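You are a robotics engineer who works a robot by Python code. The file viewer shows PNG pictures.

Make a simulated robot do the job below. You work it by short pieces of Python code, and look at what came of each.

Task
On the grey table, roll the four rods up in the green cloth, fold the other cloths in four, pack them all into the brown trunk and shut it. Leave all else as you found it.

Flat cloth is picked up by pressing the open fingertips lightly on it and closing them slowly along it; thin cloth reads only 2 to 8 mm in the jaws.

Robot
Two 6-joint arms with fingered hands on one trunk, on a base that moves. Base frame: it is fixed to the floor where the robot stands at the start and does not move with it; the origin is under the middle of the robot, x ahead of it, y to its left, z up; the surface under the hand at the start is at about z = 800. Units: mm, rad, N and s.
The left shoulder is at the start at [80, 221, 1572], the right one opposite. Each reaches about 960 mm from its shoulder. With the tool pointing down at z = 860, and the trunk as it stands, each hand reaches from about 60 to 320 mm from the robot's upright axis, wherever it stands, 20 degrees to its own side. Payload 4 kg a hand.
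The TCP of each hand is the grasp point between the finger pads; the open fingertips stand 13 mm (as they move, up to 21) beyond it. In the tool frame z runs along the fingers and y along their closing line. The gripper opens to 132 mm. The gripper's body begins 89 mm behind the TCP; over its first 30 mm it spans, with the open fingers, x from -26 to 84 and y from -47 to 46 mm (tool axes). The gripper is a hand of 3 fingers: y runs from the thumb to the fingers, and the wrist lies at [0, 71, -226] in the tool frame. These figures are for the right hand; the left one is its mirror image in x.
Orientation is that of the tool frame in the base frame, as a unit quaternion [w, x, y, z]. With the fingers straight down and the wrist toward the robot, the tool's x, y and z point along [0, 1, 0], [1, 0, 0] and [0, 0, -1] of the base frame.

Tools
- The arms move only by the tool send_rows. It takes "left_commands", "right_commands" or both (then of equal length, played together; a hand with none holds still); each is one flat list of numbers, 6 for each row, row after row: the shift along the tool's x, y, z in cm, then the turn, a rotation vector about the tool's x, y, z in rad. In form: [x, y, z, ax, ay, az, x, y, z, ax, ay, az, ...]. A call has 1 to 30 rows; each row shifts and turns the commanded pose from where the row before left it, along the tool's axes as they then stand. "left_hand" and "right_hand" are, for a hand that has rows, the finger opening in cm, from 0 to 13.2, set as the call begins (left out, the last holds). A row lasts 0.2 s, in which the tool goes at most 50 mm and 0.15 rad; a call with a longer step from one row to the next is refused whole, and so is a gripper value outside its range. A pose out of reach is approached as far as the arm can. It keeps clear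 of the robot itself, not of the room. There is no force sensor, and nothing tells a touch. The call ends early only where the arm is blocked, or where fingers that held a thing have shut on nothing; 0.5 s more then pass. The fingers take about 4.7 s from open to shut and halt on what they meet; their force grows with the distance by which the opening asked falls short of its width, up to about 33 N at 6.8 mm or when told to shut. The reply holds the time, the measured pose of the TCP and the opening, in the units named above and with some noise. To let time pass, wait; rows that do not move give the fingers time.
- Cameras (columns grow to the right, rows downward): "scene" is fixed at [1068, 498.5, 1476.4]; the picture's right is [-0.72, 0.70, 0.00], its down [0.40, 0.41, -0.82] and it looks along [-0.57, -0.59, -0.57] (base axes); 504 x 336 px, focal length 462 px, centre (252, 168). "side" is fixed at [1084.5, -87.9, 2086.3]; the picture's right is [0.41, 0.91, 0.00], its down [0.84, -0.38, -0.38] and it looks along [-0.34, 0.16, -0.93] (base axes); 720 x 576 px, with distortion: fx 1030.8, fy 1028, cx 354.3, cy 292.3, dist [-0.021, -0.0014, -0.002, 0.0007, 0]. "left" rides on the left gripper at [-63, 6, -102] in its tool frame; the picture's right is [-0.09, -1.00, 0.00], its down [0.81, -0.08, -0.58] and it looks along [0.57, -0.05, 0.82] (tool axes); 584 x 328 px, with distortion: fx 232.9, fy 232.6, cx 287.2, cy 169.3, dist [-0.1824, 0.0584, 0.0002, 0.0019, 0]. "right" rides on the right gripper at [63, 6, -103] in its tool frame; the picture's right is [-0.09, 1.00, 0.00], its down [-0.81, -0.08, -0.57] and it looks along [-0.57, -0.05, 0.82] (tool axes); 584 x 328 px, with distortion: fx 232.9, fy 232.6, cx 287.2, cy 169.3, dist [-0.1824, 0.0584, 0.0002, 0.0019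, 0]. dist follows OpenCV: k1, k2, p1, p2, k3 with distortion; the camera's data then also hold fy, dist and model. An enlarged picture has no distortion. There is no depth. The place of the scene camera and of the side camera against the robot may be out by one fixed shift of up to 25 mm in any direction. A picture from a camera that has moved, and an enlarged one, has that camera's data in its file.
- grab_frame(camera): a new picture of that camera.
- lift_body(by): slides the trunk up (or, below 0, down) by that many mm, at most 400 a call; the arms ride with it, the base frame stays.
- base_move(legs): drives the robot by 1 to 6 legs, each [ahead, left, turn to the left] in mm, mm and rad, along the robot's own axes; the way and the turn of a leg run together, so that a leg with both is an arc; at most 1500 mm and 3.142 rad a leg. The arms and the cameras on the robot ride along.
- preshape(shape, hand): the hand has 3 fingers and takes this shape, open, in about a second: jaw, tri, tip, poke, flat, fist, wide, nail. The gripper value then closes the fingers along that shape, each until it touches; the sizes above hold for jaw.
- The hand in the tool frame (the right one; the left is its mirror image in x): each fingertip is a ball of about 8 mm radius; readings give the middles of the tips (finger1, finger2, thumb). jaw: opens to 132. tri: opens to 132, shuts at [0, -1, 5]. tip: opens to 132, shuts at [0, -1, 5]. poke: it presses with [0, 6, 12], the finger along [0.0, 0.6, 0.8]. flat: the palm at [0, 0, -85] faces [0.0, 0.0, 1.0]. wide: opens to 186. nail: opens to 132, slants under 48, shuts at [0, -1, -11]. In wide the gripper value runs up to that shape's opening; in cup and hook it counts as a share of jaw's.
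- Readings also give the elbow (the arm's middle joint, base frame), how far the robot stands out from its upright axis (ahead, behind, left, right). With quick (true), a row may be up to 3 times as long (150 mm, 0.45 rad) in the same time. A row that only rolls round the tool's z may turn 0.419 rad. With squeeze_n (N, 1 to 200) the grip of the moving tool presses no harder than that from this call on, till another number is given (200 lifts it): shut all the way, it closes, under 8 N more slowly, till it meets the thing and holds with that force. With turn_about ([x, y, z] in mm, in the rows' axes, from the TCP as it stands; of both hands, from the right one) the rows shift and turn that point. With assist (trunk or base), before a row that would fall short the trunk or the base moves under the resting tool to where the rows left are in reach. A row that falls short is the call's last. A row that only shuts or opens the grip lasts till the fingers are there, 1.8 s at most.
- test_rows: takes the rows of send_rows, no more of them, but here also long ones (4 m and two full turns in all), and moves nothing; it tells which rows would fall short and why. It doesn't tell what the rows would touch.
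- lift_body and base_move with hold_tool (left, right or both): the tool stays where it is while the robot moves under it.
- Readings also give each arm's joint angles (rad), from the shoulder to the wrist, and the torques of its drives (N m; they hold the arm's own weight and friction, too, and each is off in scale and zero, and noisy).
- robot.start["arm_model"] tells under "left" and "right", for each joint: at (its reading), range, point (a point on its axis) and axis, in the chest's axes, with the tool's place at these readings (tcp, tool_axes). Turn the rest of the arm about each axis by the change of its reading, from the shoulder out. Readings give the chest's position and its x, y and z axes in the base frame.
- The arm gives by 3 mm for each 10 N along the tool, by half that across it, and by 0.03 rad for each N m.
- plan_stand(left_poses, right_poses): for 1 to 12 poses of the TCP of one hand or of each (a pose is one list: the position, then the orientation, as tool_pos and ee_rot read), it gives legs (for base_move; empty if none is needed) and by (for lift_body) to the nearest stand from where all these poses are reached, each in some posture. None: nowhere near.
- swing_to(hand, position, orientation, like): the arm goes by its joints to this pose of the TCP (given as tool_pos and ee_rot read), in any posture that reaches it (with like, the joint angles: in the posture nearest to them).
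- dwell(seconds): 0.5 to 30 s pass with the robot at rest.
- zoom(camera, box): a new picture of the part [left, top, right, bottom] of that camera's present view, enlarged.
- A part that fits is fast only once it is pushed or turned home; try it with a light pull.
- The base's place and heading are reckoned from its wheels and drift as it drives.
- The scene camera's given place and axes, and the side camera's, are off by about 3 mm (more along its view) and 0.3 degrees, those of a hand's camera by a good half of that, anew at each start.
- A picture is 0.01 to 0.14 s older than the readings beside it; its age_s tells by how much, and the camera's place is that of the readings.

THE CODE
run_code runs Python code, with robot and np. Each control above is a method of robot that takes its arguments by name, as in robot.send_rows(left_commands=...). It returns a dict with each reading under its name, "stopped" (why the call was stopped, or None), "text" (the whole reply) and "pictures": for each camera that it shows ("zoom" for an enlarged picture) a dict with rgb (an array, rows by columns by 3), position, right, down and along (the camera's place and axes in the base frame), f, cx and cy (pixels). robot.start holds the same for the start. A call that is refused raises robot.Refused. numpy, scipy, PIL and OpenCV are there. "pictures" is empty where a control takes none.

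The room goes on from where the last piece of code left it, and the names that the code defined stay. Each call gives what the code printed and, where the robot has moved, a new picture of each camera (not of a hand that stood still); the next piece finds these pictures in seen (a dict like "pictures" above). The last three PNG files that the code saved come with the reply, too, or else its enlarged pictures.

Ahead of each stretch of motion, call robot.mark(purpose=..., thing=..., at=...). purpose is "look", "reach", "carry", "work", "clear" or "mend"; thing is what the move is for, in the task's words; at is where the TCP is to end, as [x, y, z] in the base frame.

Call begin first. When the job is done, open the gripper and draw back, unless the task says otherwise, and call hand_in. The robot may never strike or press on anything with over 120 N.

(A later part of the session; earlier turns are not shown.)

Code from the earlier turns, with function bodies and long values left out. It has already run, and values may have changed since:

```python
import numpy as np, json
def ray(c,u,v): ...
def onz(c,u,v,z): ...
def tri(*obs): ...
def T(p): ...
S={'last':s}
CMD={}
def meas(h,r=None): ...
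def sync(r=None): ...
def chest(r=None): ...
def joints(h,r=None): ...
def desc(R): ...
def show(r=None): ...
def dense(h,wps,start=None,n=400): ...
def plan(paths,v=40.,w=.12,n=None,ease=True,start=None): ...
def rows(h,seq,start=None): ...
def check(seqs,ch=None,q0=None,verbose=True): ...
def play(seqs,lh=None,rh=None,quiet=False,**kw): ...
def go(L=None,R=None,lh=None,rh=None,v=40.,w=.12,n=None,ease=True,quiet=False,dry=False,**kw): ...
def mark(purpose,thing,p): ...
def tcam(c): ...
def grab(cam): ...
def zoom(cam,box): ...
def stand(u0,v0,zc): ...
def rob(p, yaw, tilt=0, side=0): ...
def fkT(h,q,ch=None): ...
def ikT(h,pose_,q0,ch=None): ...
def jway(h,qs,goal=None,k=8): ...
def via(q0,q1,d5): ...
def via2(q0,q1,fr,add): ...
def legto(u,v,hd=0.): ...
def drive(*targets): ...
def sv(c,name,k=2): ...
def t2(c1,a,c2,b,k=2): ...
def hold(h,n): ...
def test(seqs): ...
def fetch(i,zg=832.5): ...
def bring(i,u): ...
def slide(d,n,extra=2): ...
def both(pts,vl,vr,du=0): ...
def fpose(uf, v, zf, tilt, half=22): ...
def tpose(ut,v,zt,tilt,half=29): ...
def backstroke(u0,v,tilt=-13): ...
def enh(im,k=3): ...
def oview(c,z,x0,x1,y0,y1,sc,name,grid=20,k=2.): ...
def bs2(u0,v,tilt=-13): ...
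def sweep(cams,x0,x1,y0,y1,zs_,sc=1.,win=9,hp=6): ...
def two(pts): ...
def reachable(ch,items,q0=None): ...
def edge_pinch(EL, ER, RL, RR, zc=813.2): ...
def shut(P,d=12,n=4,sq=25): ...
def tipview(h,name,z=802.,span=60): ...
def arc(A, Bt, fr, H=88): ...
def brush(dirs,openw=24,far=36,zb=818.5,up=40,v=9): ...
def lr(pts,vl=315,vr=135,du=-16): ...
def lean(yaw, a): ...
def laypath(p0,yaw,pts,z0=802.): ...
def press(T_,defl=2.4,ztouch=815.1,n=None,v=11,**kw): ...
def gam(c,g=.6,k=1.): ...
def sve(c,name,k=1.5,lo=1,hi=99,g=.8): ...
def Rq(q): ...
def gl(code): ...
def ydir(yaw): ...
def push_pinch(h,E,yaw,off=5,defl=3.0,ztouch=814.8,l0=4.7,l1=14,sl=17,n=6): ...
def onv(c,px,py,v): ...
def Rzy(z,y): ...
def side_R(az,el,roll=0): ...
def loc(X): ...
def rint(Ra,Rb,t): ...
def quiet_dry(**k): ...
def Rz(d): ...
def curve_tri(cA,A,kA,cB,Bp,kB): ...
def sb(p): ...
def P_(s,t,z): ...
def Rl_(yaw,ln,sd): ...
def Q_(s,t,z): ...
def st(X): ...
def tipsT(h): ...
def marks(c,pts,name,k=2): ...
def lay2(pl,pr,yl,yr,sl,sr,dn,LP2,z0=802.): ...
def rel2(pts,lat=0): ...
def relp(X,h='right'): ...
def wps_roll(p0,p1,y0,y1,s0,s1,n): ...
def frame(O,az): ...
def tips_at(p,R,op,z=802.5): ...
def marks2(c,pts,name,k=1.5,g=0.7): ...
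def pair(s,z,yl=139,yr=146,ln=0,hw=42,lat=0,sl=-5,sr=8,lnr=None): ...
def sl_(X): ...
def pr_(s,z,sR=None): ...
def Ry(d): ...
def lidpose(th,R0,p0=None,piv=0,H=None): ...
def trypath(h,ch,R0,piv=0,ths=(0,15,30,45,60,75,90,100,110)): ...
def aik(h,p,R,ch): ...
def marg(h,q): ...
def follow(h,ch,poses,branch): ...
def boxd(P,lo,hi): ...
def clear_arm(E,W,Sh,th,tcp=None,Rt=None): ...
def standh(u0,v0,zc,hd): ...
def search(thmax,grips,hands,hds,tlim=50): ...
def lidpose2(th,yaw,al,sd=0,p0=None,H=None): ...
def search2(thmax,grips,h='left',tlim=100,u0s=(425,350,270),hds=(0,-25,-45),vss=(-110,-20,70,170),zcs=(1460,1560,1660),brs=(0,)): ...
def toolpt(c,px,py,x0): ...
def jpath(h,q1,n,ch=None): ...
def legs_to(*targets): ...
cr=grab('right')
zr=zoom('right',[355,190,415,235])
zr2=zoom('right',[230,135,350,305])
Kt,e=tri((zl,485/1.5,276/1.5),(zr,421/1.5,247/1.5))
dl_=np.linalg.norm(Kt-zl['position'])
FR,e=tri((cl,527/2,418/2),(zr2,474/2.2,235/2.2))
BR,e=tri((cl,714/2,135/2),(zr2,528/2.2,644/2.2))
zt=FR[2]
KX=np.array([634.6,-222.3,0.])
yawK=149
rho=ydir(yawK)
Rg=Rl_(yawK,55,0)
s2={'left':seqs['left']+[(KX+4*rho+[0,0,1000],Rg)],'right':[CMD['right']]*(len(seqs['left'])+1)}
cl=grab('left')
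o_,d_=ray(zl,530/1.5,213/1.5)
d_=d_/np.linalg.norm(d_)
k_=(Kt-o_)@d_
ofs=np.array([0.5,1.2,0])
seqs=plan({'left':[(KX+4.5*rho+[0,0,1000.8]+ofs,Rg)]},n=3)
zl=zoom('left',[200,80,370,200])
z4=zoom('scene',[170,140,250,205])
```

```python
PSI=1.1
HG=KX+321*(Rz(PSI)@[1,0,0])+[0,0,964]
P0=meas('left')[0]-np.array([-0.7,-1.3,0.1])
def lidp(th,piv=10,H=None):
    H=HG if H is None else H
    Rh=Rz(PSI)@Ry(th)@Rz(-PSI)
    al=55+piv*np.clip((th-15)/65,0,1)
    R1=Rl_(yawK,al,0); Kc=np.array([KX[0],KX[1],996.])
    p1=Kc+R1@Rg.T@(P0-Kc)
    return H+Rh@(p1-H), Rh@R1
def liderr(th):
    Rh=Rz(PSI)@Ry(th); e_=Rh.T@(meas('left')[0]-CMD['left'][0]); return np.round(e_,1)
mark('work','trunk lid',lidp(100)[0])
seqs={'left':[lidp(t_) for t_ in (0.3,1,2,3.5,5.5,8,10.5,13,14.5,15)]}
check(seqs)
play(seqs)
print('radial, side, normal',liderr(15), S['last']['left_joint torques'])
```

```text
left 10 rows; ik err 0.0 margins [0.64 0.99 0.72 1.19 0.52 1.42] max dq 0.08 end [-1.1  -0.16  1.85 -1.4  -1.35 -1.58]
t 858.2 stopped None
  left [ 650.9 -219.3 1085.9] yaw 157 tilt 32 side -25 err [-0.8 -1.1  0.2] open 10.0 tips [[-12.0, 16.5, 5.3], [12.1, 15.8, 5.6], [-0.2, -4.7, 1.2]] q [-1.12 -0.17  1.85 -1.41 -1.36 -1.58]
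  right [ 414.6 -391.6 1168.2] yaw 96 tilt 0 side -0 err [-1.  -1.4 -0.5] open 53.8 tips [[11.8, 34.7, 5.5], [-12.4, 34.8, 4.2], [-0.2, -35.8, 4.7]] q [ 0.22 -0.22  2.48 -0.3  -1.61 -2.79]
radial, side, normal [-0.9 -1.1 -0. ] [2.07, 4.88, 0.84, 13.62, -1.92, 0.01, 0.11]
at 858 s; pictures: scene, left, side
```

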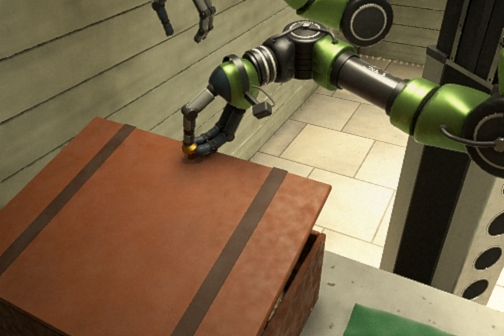

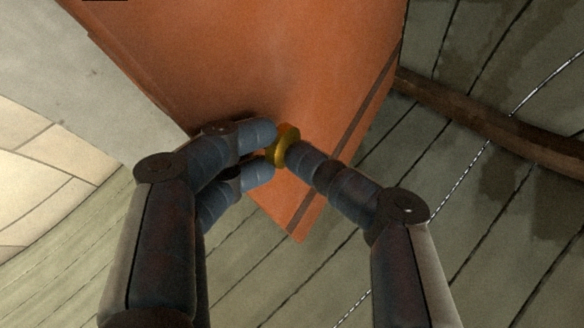

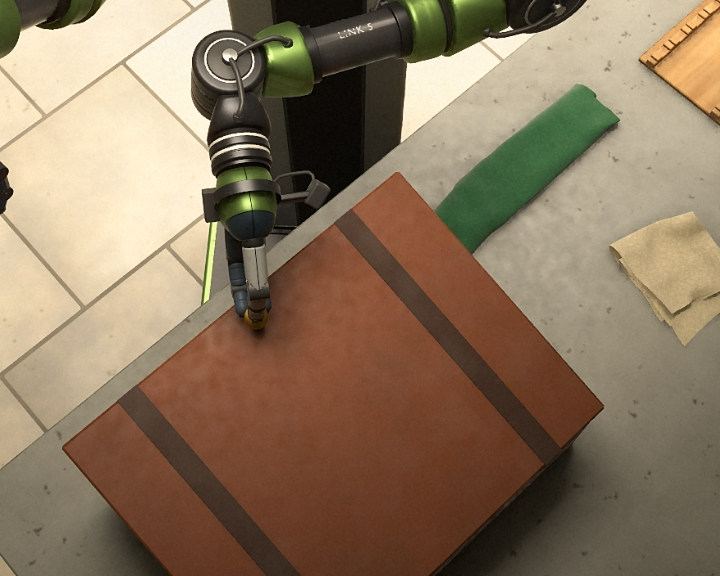

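```python
seqs={'left':[lidp(t_) for t_ in (16.5,19.5,23.5,28,32.5,37,41.5,45.5,48.5,50)]}
check(seqs)
s2={'left':seqs['left']+[lidp(t_) for t_ in range(55,111,5)]}; s2['right']=[CMD['right']]*len(s2['left'])
check(s2); print(test(s2))
play(seqs)
print('radial, side, normal',liderr(50), S['last']['left_joint torques'])
zl=zoom('left',[200,80,370,200]); sv(zl,'zl.png',1.5)
```

```text
left 10 rows; ik err 0.0 margins [0.78 0.98 0.24 1.49 0.57 0.77] max dq 0.13 end [-0.45  0.03  2.33 -0.5  -1.44 -2.24]
left 22 rows; ik err 0.0 margins [0.78 0.98 0.24 1.49 0.28 0.52] max dq 0.34 end [ 0.34  1.01  0.72  0.5  -1.53 -2.48]
right 22 rows; ik err 0.0 margins [1.65 0.95 0.1  2.56 0.39 0.22] max dq 0.01 end [ 0.21 -0.2   2.47 -0.3  -1.62 -2.78]
every row is in reach
True
t 860.7 stopped None
  left [ 774.4 -216.5 1240. ] yaw 165 tilt 6 side -27 err [-1.3 -1.   2. ] open 9.8 tips [[-10.7, 14.4, 3.9], [11.6, 15.1, 4.8], [-0.2, -4.7, 1.2]] q [-0.46  0.03  2.34 -0.5  -1.46 -2.24]
  right [ 414.6 -391.6 1168.2] yaw 96 tilt 0 side -0 err [-1.  -1.4 -0.5] open 53.8 tips [[11.8, 34.7, 5.5], [-12.4, 34.8, 4.2], [-0.2, -35.8, 4.7]] q [ 0.22 -0.22  2.48 -0.3  -1.61 -2.79]
radial, side, normal [-2.4 -1.   0.3] [3.54, 7.44, 1.26, 10.18, -0.85, 0.86, 0.22]
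at 861 s; pictures: scene, left, side, zl.png
```

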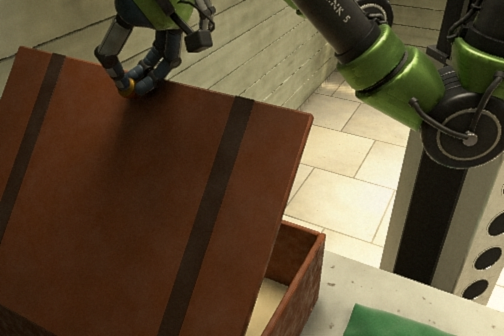

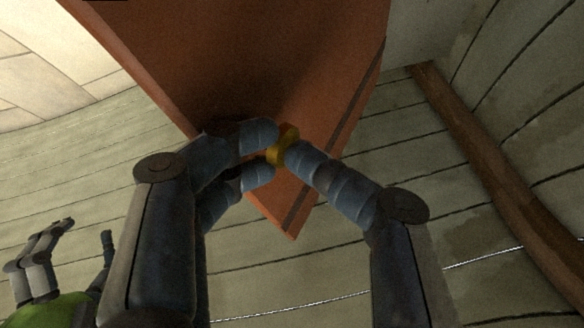

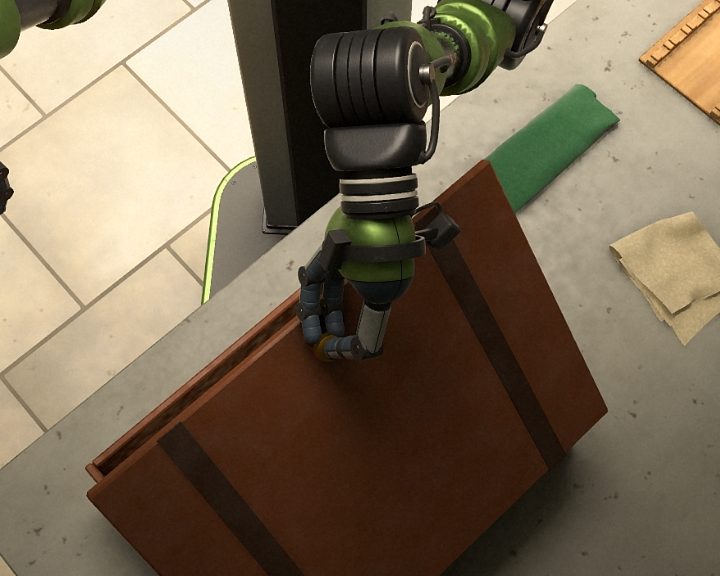

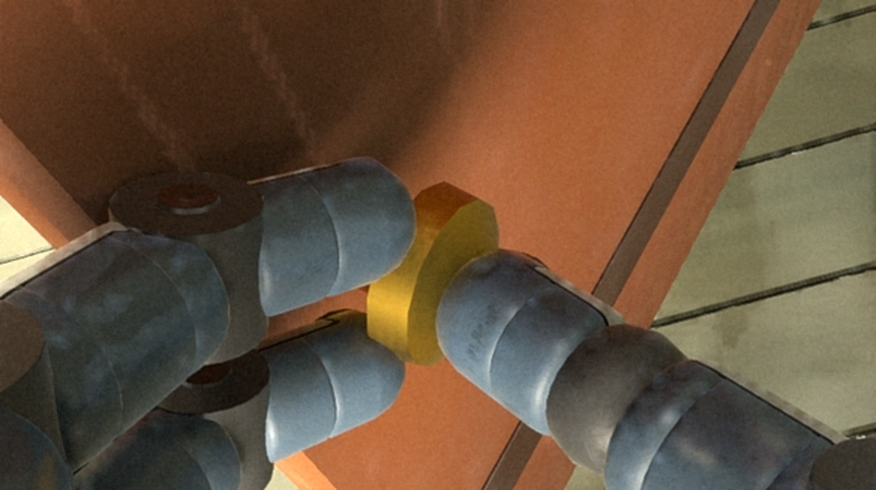

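```python
def lidq(th,extra=0):
    p_,R_=lidp(th); out_=-(Rz(PSI)@Ry(th)@[1,0,0]); return p_+out_*(np.interp(th,[0,15,50,90,120],[0,0.2,1.8,2.8,3.0])+extra),R_
seqs={'left':[lidq(t_) for t_ in (51.5,54.5,58.5,63,67.5,72,76.5,80.5,84,86.5,88)]}
check(seqs)
play(seqs)
print('radial, side, normal',liderr(88), S['last']['left_joint torques'])
zl=zoom('left',[200,80,370,200]); sv(zl,'zl.png',1.5)
```

```text
left 11 rows; ik err 0.0 margins [1.44 1.2  0.24 2.4  0.27 0.66] max dq 0.10 end [ 0.17  0.58  1.73  0.26 -1.73 -2.34]
t 863.4 stopped None
  left [ 982.  -211.2 1299.3] yaw 167 tilt -23 side -29 err [0.2 0.1 5.5] open 8.0 tips [[-12.8, 12.7, 3.7], [11.6, 12.3, 3.0], [0.2, -4.5, 2.9]] q [ 0.18  0.59  1.76  0.27 -1.76 -2.33]
  right [ 415.  -391.1 1168.3] yaw 96 tilt 0 side -0 err [-0.6 -0.9 -0.4] open 53.8 tips [[11.8, 34.7, 5.5], [-12.4, 34.8, 4.2], [-0.2, -35.8, 4.7]] q [ 0.22 -0.22  2.48 -0.29 -1.61 -2.79]
radial, side, normal [-5.5  0.1  0.4] [2.36, 11.97, 0.21, 6.14, -0.7, 0.18, -0.25]
at 863 s; pictures: scene, left, side, zl.png
```

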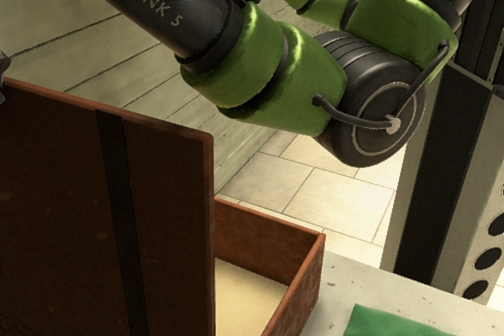

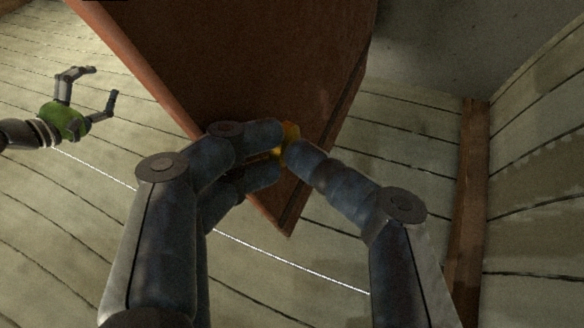

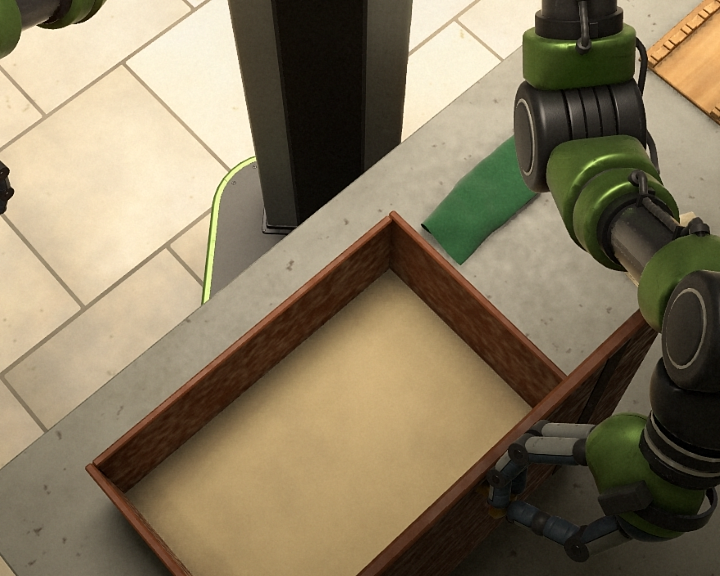

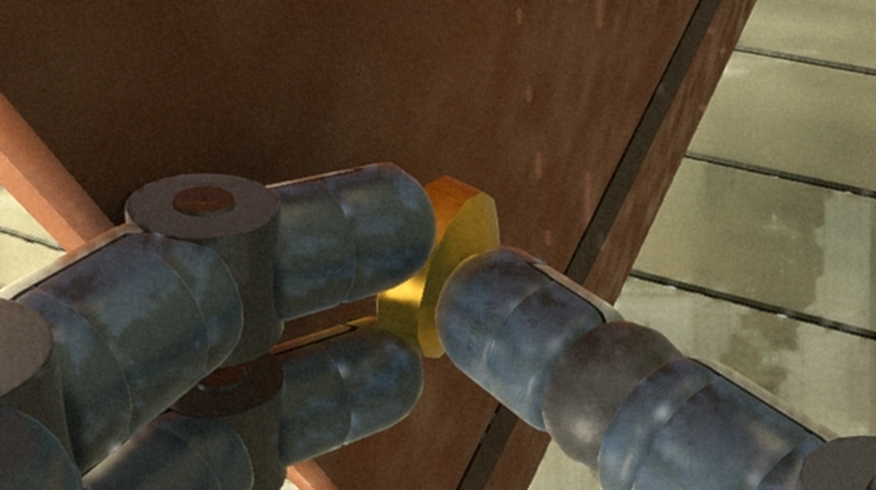

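```python
def lidq(th,piv=10,extra=0):
    p_,R_=lidp(th,piv); out_=-(Rz(PSI)@Ry(th)@[1,0,0]); return p_+out_*(np.interp(th,[0,15,50,90,120],[0,0.2,1.8,2.8,3.0])+extra),R_
seqs={'left':[lidq(t_,pv) for t_,pv in ((89,9.5),(90.5,8.5),(92.5,7),(94.5,5.5),(96,4.5),(97,4))]}
check(seqs)
for th in (97,105,110):
    q,e,w=aik('left',*lidq(th,4),chest())[0]; print(th,np.round(q,2),round(clear_arm(e-[0,15,0],w-[0,15,0],chest()[0]+chest()[1]@[74,221,0],th)))
play(seqs)
print('radial, side, normal',liderr(97), S['last']['left_joint torques'])
zl=zoom('left',[200,80,370,200]); sv(zl,'zl.png',1.5)
```

```text
left 6 rows; ik err 0.0 margins [1.6  1.4  0.86 2.42 0.27 0.61] max dq 0.10 end [ 0.27  0.77  1.31  0.45 -1.72 -2.39]
97 [ 0.27  0.77  1.31  0.45 -1.71 -2.39] 44
105 [ 0.32  0.94  0.9   0.52 -1.62 -2.47] 66
110 [ 0.35  1.19  0.34  0.57 -1.43 -2.61] 104
t 865.1 stopped None
  left [1035.9 -210.5 1291.3] yaw 162 tilt -36 side -28 err [2.2 0.1 6.2] open 7.8 tips [[-11.9, 13.0, 2.8], [12.6, 12.1, 2.9], [0.2, -4.5, 2.9]] q [ 0.28  0.77  1.35  0.46 -1.74 -2.38]
  right [ 415.5 -390.7 1168.5] yaw 96 tilt 0 side -0 err [-0.1 -0.5 -0.2] open 53.8 tips [[11.8, 34.7, 5.5], [-12.4, 34.8, 4.2], [-0.2, -35.8, 4.7]] q [ 0.23 -0.22  2.48 -0.29 -1.61 -2.79]
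radial, side, normal [-6.5  0.1  1.4] [1.13, 12.91, 1.32, 7.18, -0.31, -0.1, -0.35]
at 865 s; pictures: scene, left, side, zl.png
```

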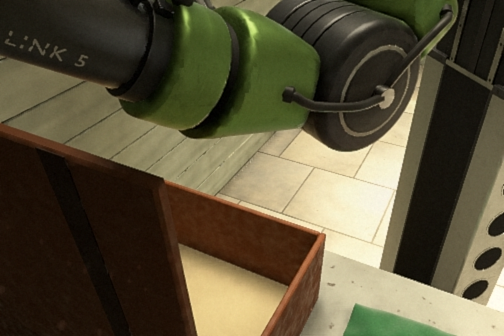

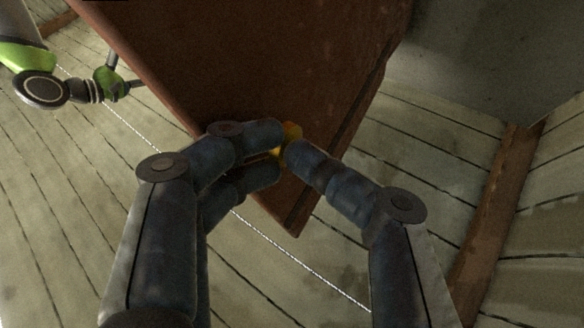

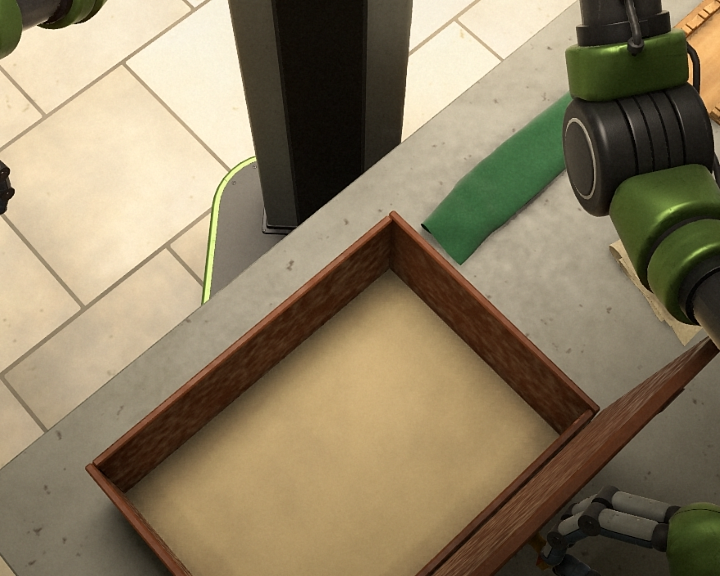

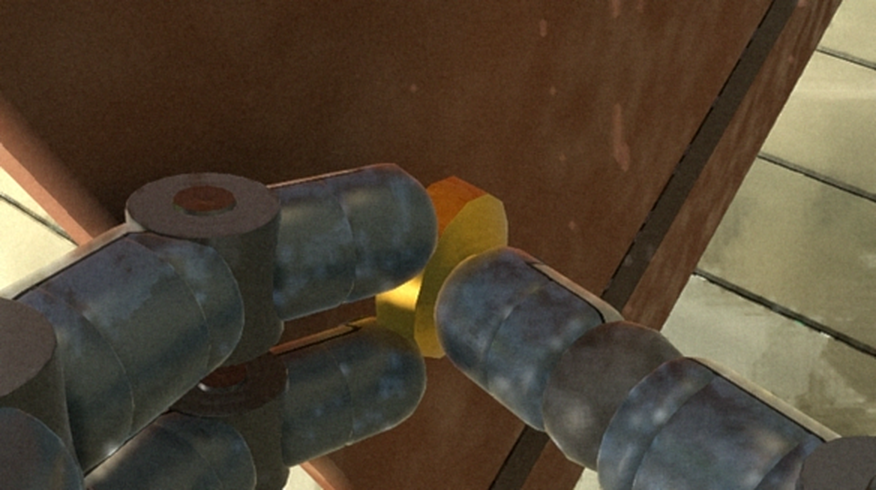

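```python
for rng in ((98,99.5,101,102),(103,104.5,106),(107,108.5,110)):
    seqs={'left':[lidq(t_,4) for t_ in rng]}
    play(seqs,quiet=True)
    e_=liderr(rng[-1]); print(rng[-1],'radial, side, normal',e_, S['last']['left_opening'], S['last']['left_fingertips'], S['last']['left_joint torques'])
    if e_[2]<-0.5 or S['last']['left_opening']<3 or S['last']['stopped']: break
zl=zoom('left',[200,80,370,200]); sv(zl,'zl.png',1.5)
```

```text
102 radial, side, normal [-7.1 -0.1  1.4] 8.0 [[-11.9, 13.0, 2.8], [12.6, 12.1, 2.9], [0.2, -4.5, 2.9]] [1.1, 12.89, 1.38, 6.26, -0.66, -0.48, -0.64]
106 radial, side, normal [-8.6  0.4 -3.7] 5.0 [[-11.7, 14.0, 4.8], [12.5, 14.3, 4.7], [0.9, 10.5, -6.3]] [2.8, 11.66, 1.46, 4.65, -2.94, 1.14, -0.6]
at 868 s; pictures: scene, left, side, zl.png
```

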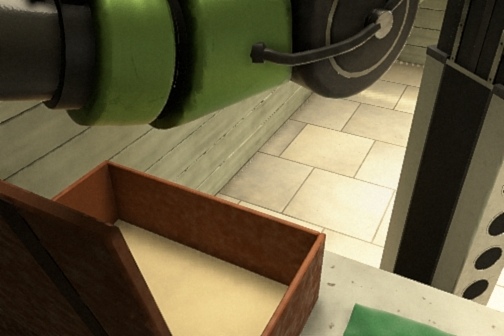

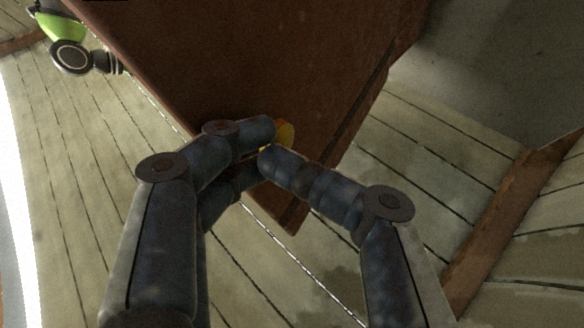

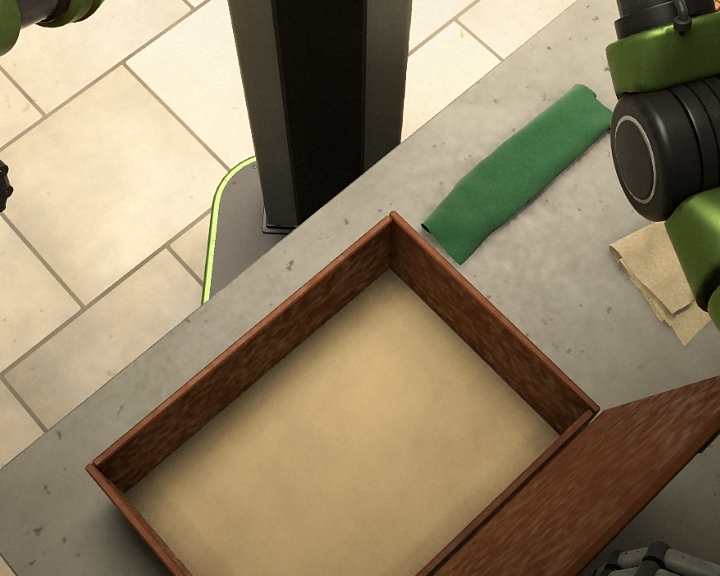

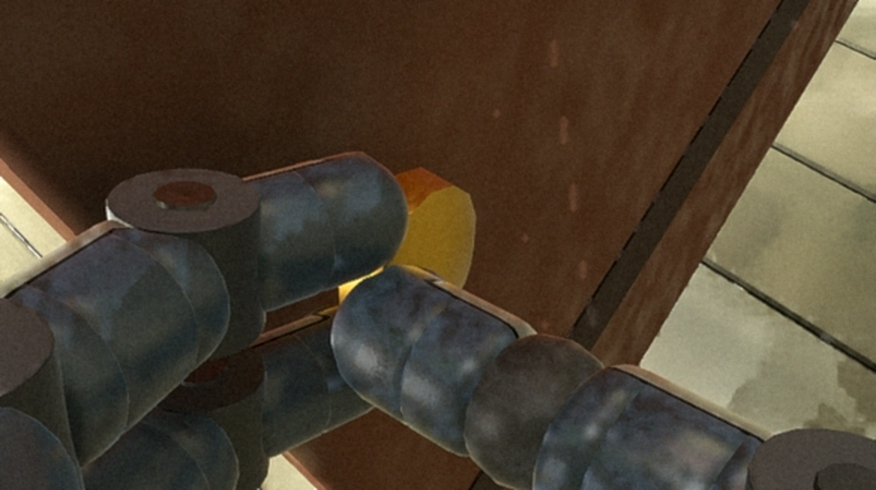

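```python
mark('clear','trunk lid',lidq(104,4,90)[0])
seqs={'left':[lidq(105,4,6),lidq(104.8,4,12),lidq(105,4,20),lidq(105.2,4,32),lidq(105,4,50),lidq(103,4,72)]}
check(seqs)
s2={'left':seqs['left'],'right':[CMD['right']]*6}
print(test(s2))
play(seqs,lh=22)
cl=grab('left'); cs=grab('side')
sv(cl,'left.png',2)
```

```text
left 6 rows; ik err 0.0 margins [1.54 1.12 0.81 2.34 0.28 0.53] max dq 0.13 end [ 0.32  1.02  0.97  0.51 -1.73 -2.41]
every row is in reach
True
t 869.5 stopped None
  left [1082.  -209.9 1345.7] yaw 161 tilt -41 side -28 err [-1.  -0.3  0.4] open 21.8 tips [[-12.6, 19.1, 5.2], [12.0, 19.7, 5.0], [-0.4, -19.6, 4.2]] q [ 0.32  0.99  1.04  0.52 -1.77 -2.39]
  right [ 415.1 -390.7 1168.7] yaw 96 tilt 0 side -0 err [-0.5 -0.5  0. ] open 53.8 tips [[11.8, 34.7, 5.5], [-12.4, 34.8, 4.2], [-0.2, -35.8, 4.7]] q [ 0.23 -0.22  2.49 -0.29 -1.61 -2.79]
at 869 s; pictures: scene, left, side, left.png
```

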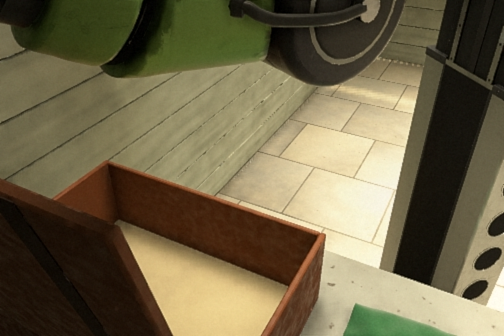

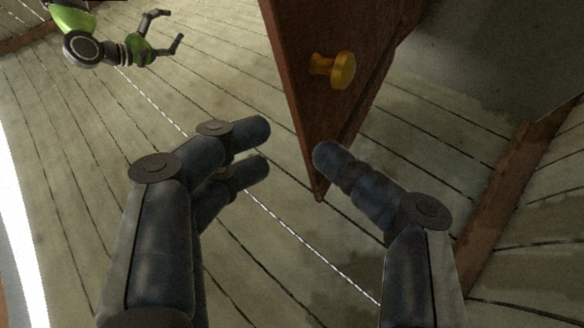

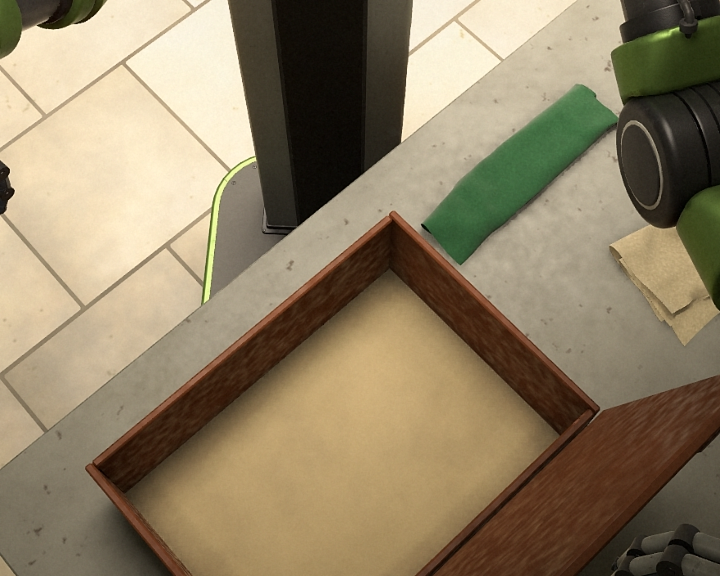

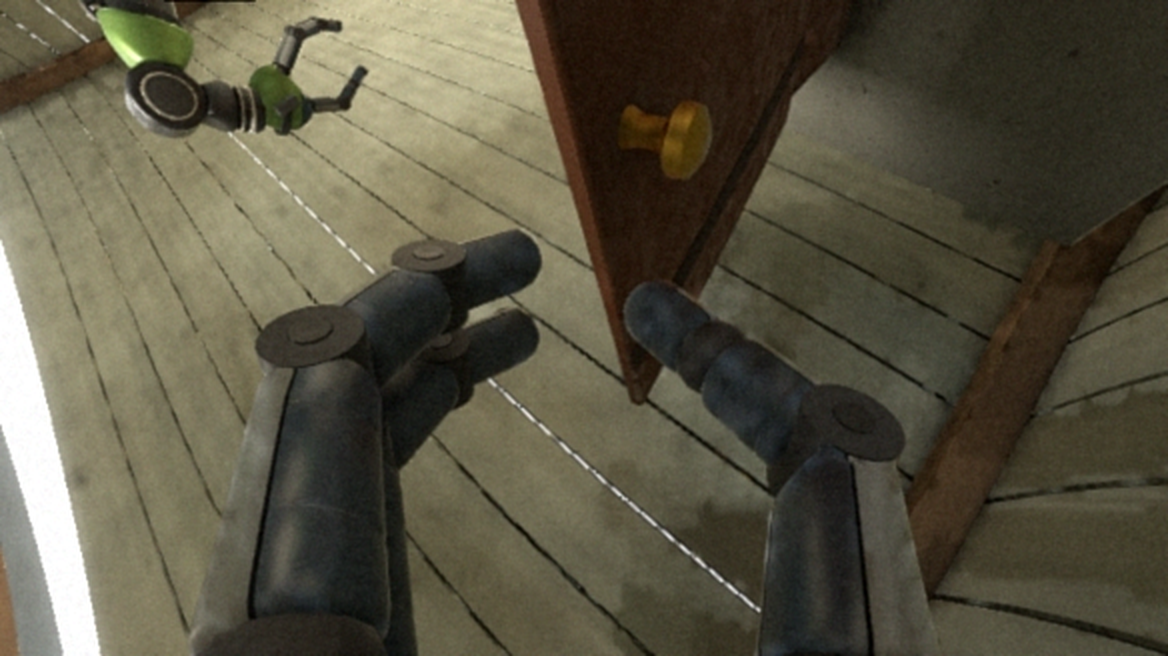

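```python
cc=grab('scene'); cs=grab('side')
print('floor FL',tri((cs,391,268),(cc,288,285)))
print('floor FR',tri((cs,128,490),(cc,118,219)))
print('rim FL',tri((cs,392,213),(cc,324,234)))
print('rim FR',tri((cs,87,467),(cc,108,160)))
for z in (962,): print([np.round(onz(cs,a_,b_,z)).tolist() for a_,b_ in [(392,213),(87,467),(598,409),(391,222),(101,468),(587,409)]])
zl=zoom('left',[290,35,380,105]); sv(zl,'zl.png',1.5)
o_,d_=ray(cl,690/2,140/2); d_=d_/np.linalg.norm(d_); k_=(-213-o_[1])/d_[1]; print('knob head',np.round(o_+k_*d_,1))
z1=zoom('side',[340,190,460,300]); sve(z1,'z1.png',1.3)
```

```text
floor FL (array([661.9, -39.9, 876.4]), [17.4, 17.4])
floor FR (array([ 637.5, -456.8,  826.6]), [6.3, 6.3])
rim FL (array([624.9,  -9.3, 966. ]), [4.3, 4.3])
rim FR (array([ 624.2, -469. ,  964.4]), [2.8, 2.8])
[[620.0, -4.0, 962.0], [621.0, -468.0, 962.0], [957.0, -3.0, 962.0], [628.0, -14.0, 962.0], [632.0, -457.0, 962.0], [949.0, -12.0, 962.0]]
knob head [1066.9 -213.  1273.7]
at 869 s; pictures: zl.png, z1.png
```

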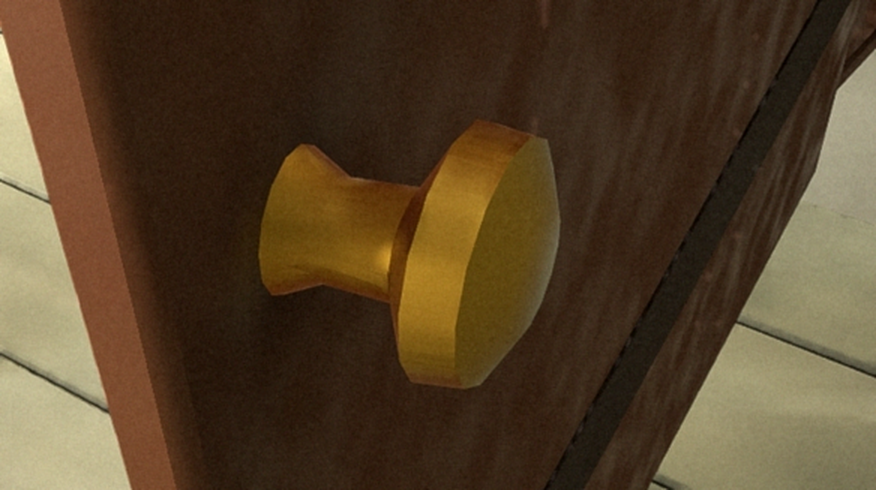

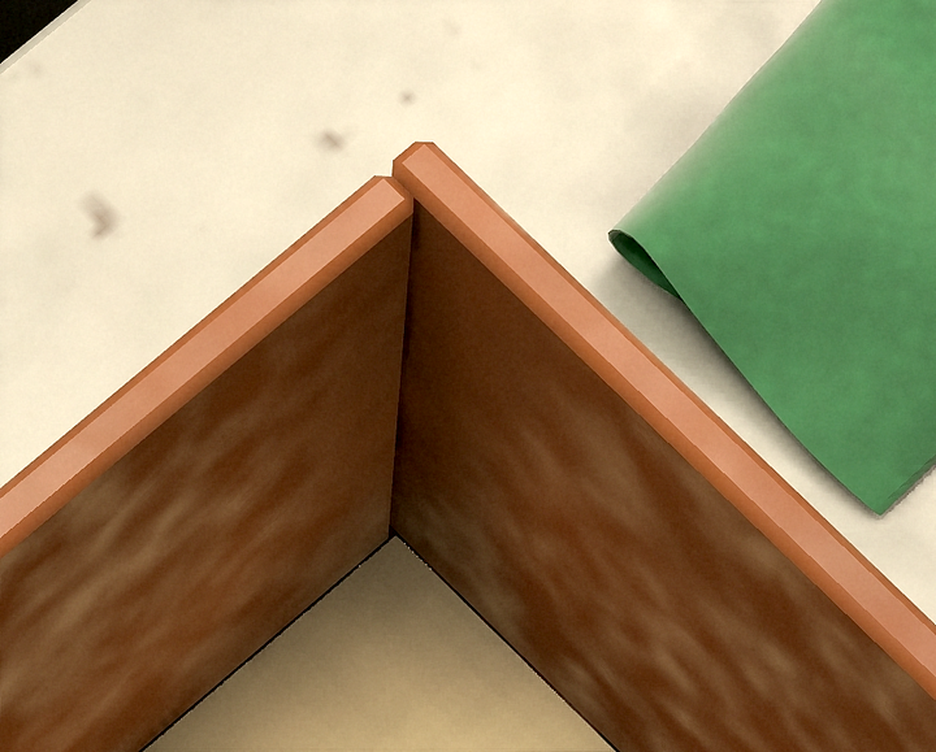

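```python
Cr=onz(z1,413/1.3,203/1.3,962); o_,d_=ray(z1,395/1.3,535/1.3); d_=d_/np.linalg.norm(d_); k_=((Cr[:2]-o_[:2])@d_[:2])/(d_[:2]@d_[:2]); print(np.round(Cr,1),np.round(o_+k_*d_,1))
OPEN=dict(pose=lidq(104.5,4),stand=chest())
def inch(p,R,ch=None):
    ch=chest() if ch is None else ch
    return ch[0]+ch[1]@np.array(p,float), ch[1]@R
Ldest=inch([430,30,-430],Rl_(166,8,-3)); Rdest=inch([400,-85,-430],Rl_(161,8,3))
def orth(R):
    U_,_,V_=np.linalg.svd(R); return U_@V_
Ldest=(Ldest[0],orth(Ldest[1])); Rdest=(Rdest[0],orth(Rdest[1]))
print(np.round(Ldest[0]),np.round(Rdest[0]),[np.round(aik(h,*d_,chest())[0][0],2) for h,d_ in (('left',Ldest),('right',Rdest))])
pl,RL=CMD['left']
seqs=plan({'left':[(np.array([990,-205,1365.]),rint(RL,Ldest[1],0.12)),(np.array([860,-190,1300.]),rint(RL,Ldest[1],0.5)),Ldest],'right':[(np.array([450,-375,1165.]),rint(CMD['right'][1],Rdest[1],0.3)),(np.array([510,-330,1158.]),rint(CMD['right'][1],Rdest[1],0.6)),Rdest]},v=44,w=0.13)
check(seqs); print(test(seqs))
Sh=chest()[0]+chest()[1]@[74,221,0]
print([round(clear_arm(*[x-[0,15,0] for x in aik('left',*ps,chest())[0][1:]],Sh,104)) for ps in seqs['left']])
print([np.round(x[0][[0,2]]).tolist() for x in seqs['left']])
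```

```text
[626.9 -10.5 962. ] [628.   -9.6 814.5]
[ 702. -180. 1147.] [ 600. -242. 1147.] [array([-0.54, -0.11,  2.27, -0.19, -1.34, -2.86]), array([-0.61, -0.18,  2.34, -0.62, -1.55, -2.37])]
left 14 rows; ik err 0.0 margins [1.33 1.04 0.28 2.35 0.02 0.13] max dq 0.19 end [-0.54 -0.11  2.27 -0.18 -1.34 -2.86]
right 14 rows; ik err 0.0 margins [1.26 0.9  0.09 2.25 0.4  0.22] max dq 0.08 end [-0.61 -0.18  2.34 -0.62 -1.55 -2.37]
every row is in reach
True
[102, 103, 109, 121, 136, 152, 173, 197, 218, 211, 213, 225, 238, 242]
[[1068.0, 1351.0], [1038.0, 1359.0], [1000.0, 1365.0], [966.0, 1362.0], [935.0, 1350.0], [905.0, 1331.0], [875.0, 1311.0], [846.0, 1290.0], [817.0, 1268.0], [788.0, 1242.0], [760.0, 1214.0], [732.0, 1184.0], [711.0, 1159.0], [702.0, 1147.0]]
at 869 s; pictures: scene, side
```

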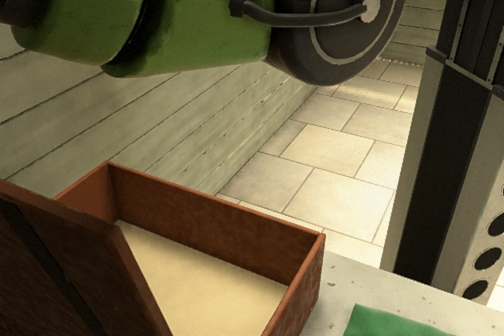

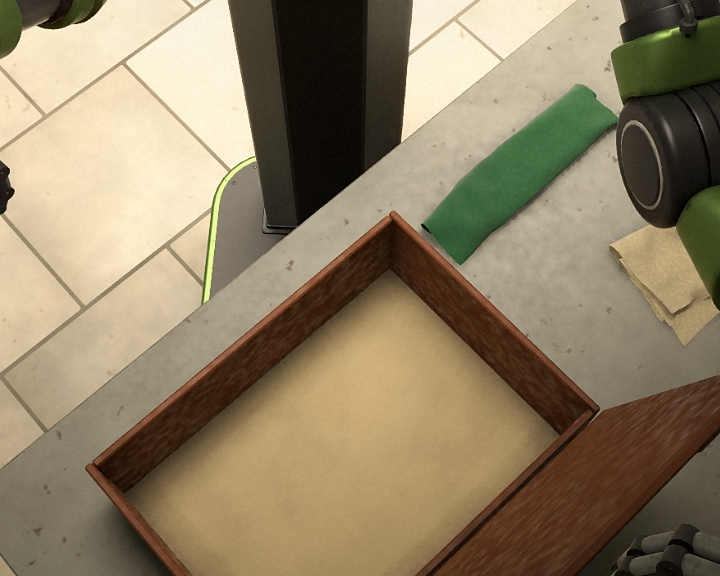

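```python
mark('reach','beige cloth',[850,345,900])
play(seqs,lh=44,rh=44,quiet=True)
lg=legs_to((382,290,0),(420,340,0)); print(lg)
r=robot.base_move(legs=lg); sync(r); show(); print(chest()[0], r['stopped'])
z1=zoom('side',[595,195,720,355]); sve(z1,'z1.png',1.5)
cl=grab('left'); cr=grab('right')
sv(cl,'left.png',2); sv(cr,'right.png',2)
```

```text
[[-61.482870720454116, 185.74531615696966, 0.7761592653589794], [38.0, 50.0, 0.0]]
t 877.2 stopped None
  left [ 855.5  370.  1147.9] yaw 166 tilt 7 side -5 err [0. 0. 0.] open 43.2 tips [[-11.6, 29.7, 5.4], [12.0, 30.6, 5.2], [0.1, -31.0, 3.8]] q [-0.55 -0.11  2.28 -0.19 -1.35 -2.86]
  right [ 824.7  254.1 1147.2] yaw 161 tilt 8 side 0 err [0. 0. 0.] open 44.0 tips [[12.0, 30.1, 5.2], [-12.3, 30.0, 4.7], [0.1, -29.8, 4.4]] q [-0.62 -0.19  2.35 -0.62 -1.56 -2.37]
[ 424.60950769  341.81822066 1578.3       ] None
at 877 s; pictures: scene, right, left, side, z1.png, left.png, right.png
```

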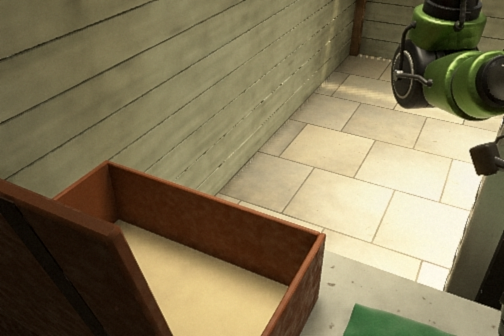

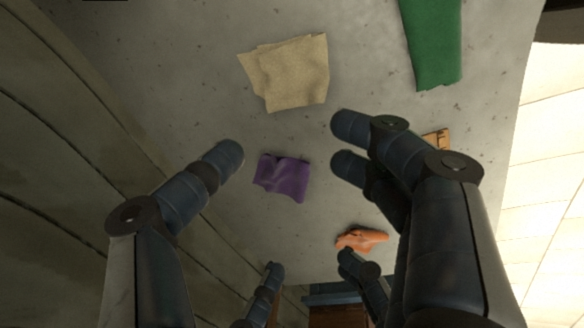

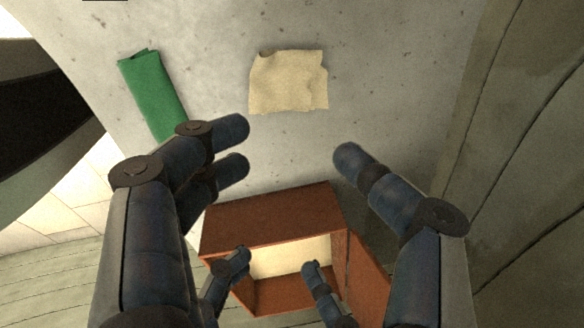

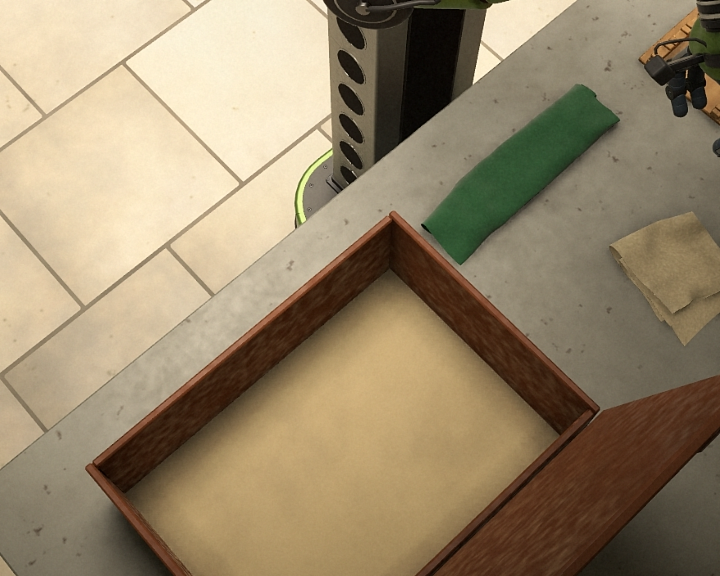

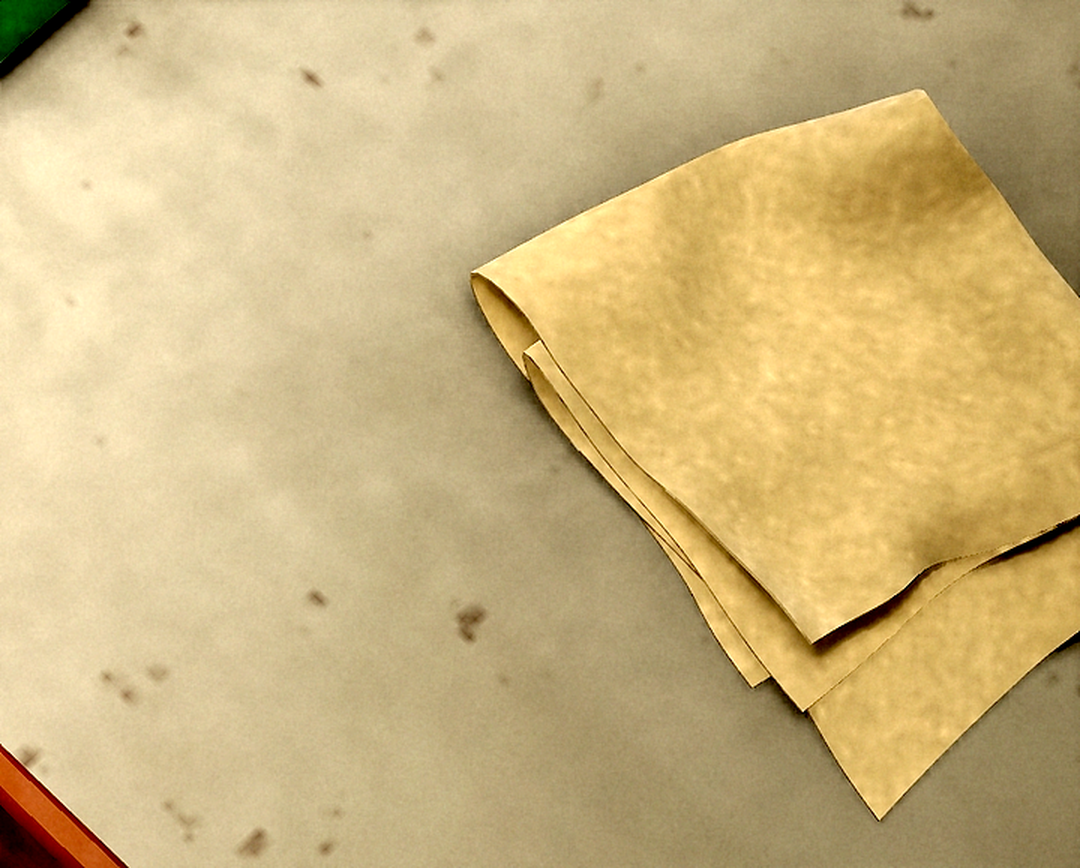

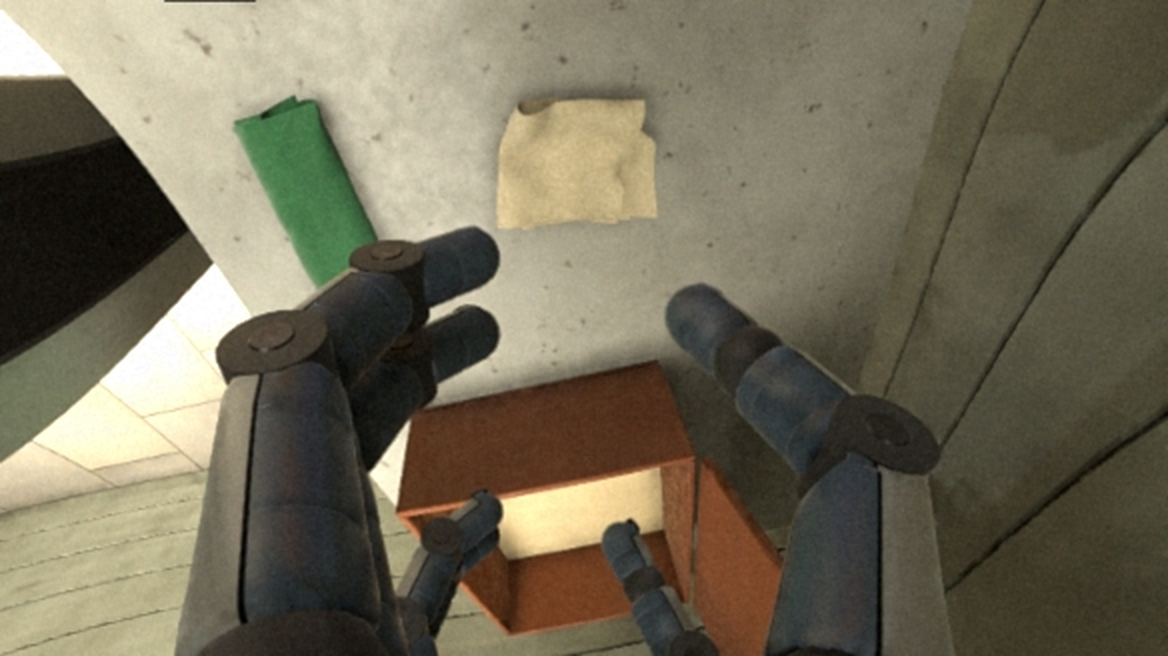

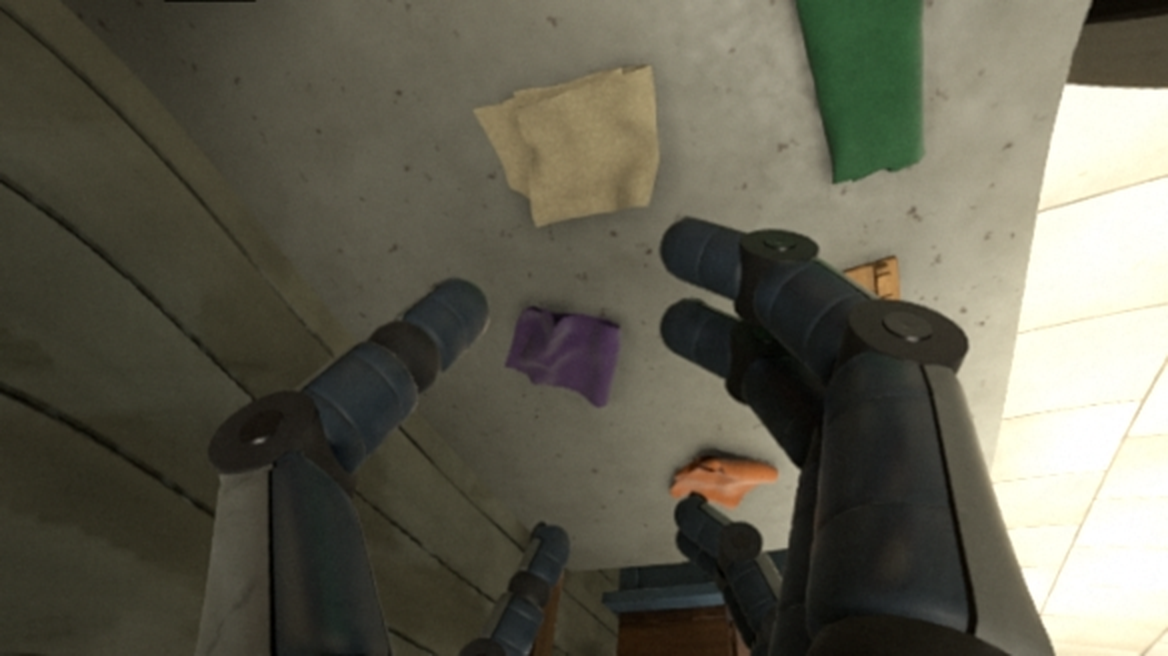

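```python
zl=zoom('left',[235,35,345,130]); zr=zoom('right',[225,20,345,125])
oview(zl,810,770,1010,180,420,3.2,'ol.png',grid=20)
oview(zr,810,770,1010,180,420,3.2,'or.png',grid=20)
print('spine hem end',tri((cl,500/2,228/2),(cr,650/2,66/2)))
print('spine tube end',tri((cl,519/2,103/2),(cr,648/2,205/2)))
print('L2 corner',tri((cl,656/2,217/2),(cr,474/2,110/2)))
```

```text
spine hem end (array([801.2, 243.1, 805.7]), [2.6, 2.6])
spine tube end (array([846.1, 360.4, 813. ]), [2.4, 2.4])
L2 corner (array([967.3, 214. , 791.8]), [1.1, 1.1])
at 877 s; pictures: ol.png, or.png
```

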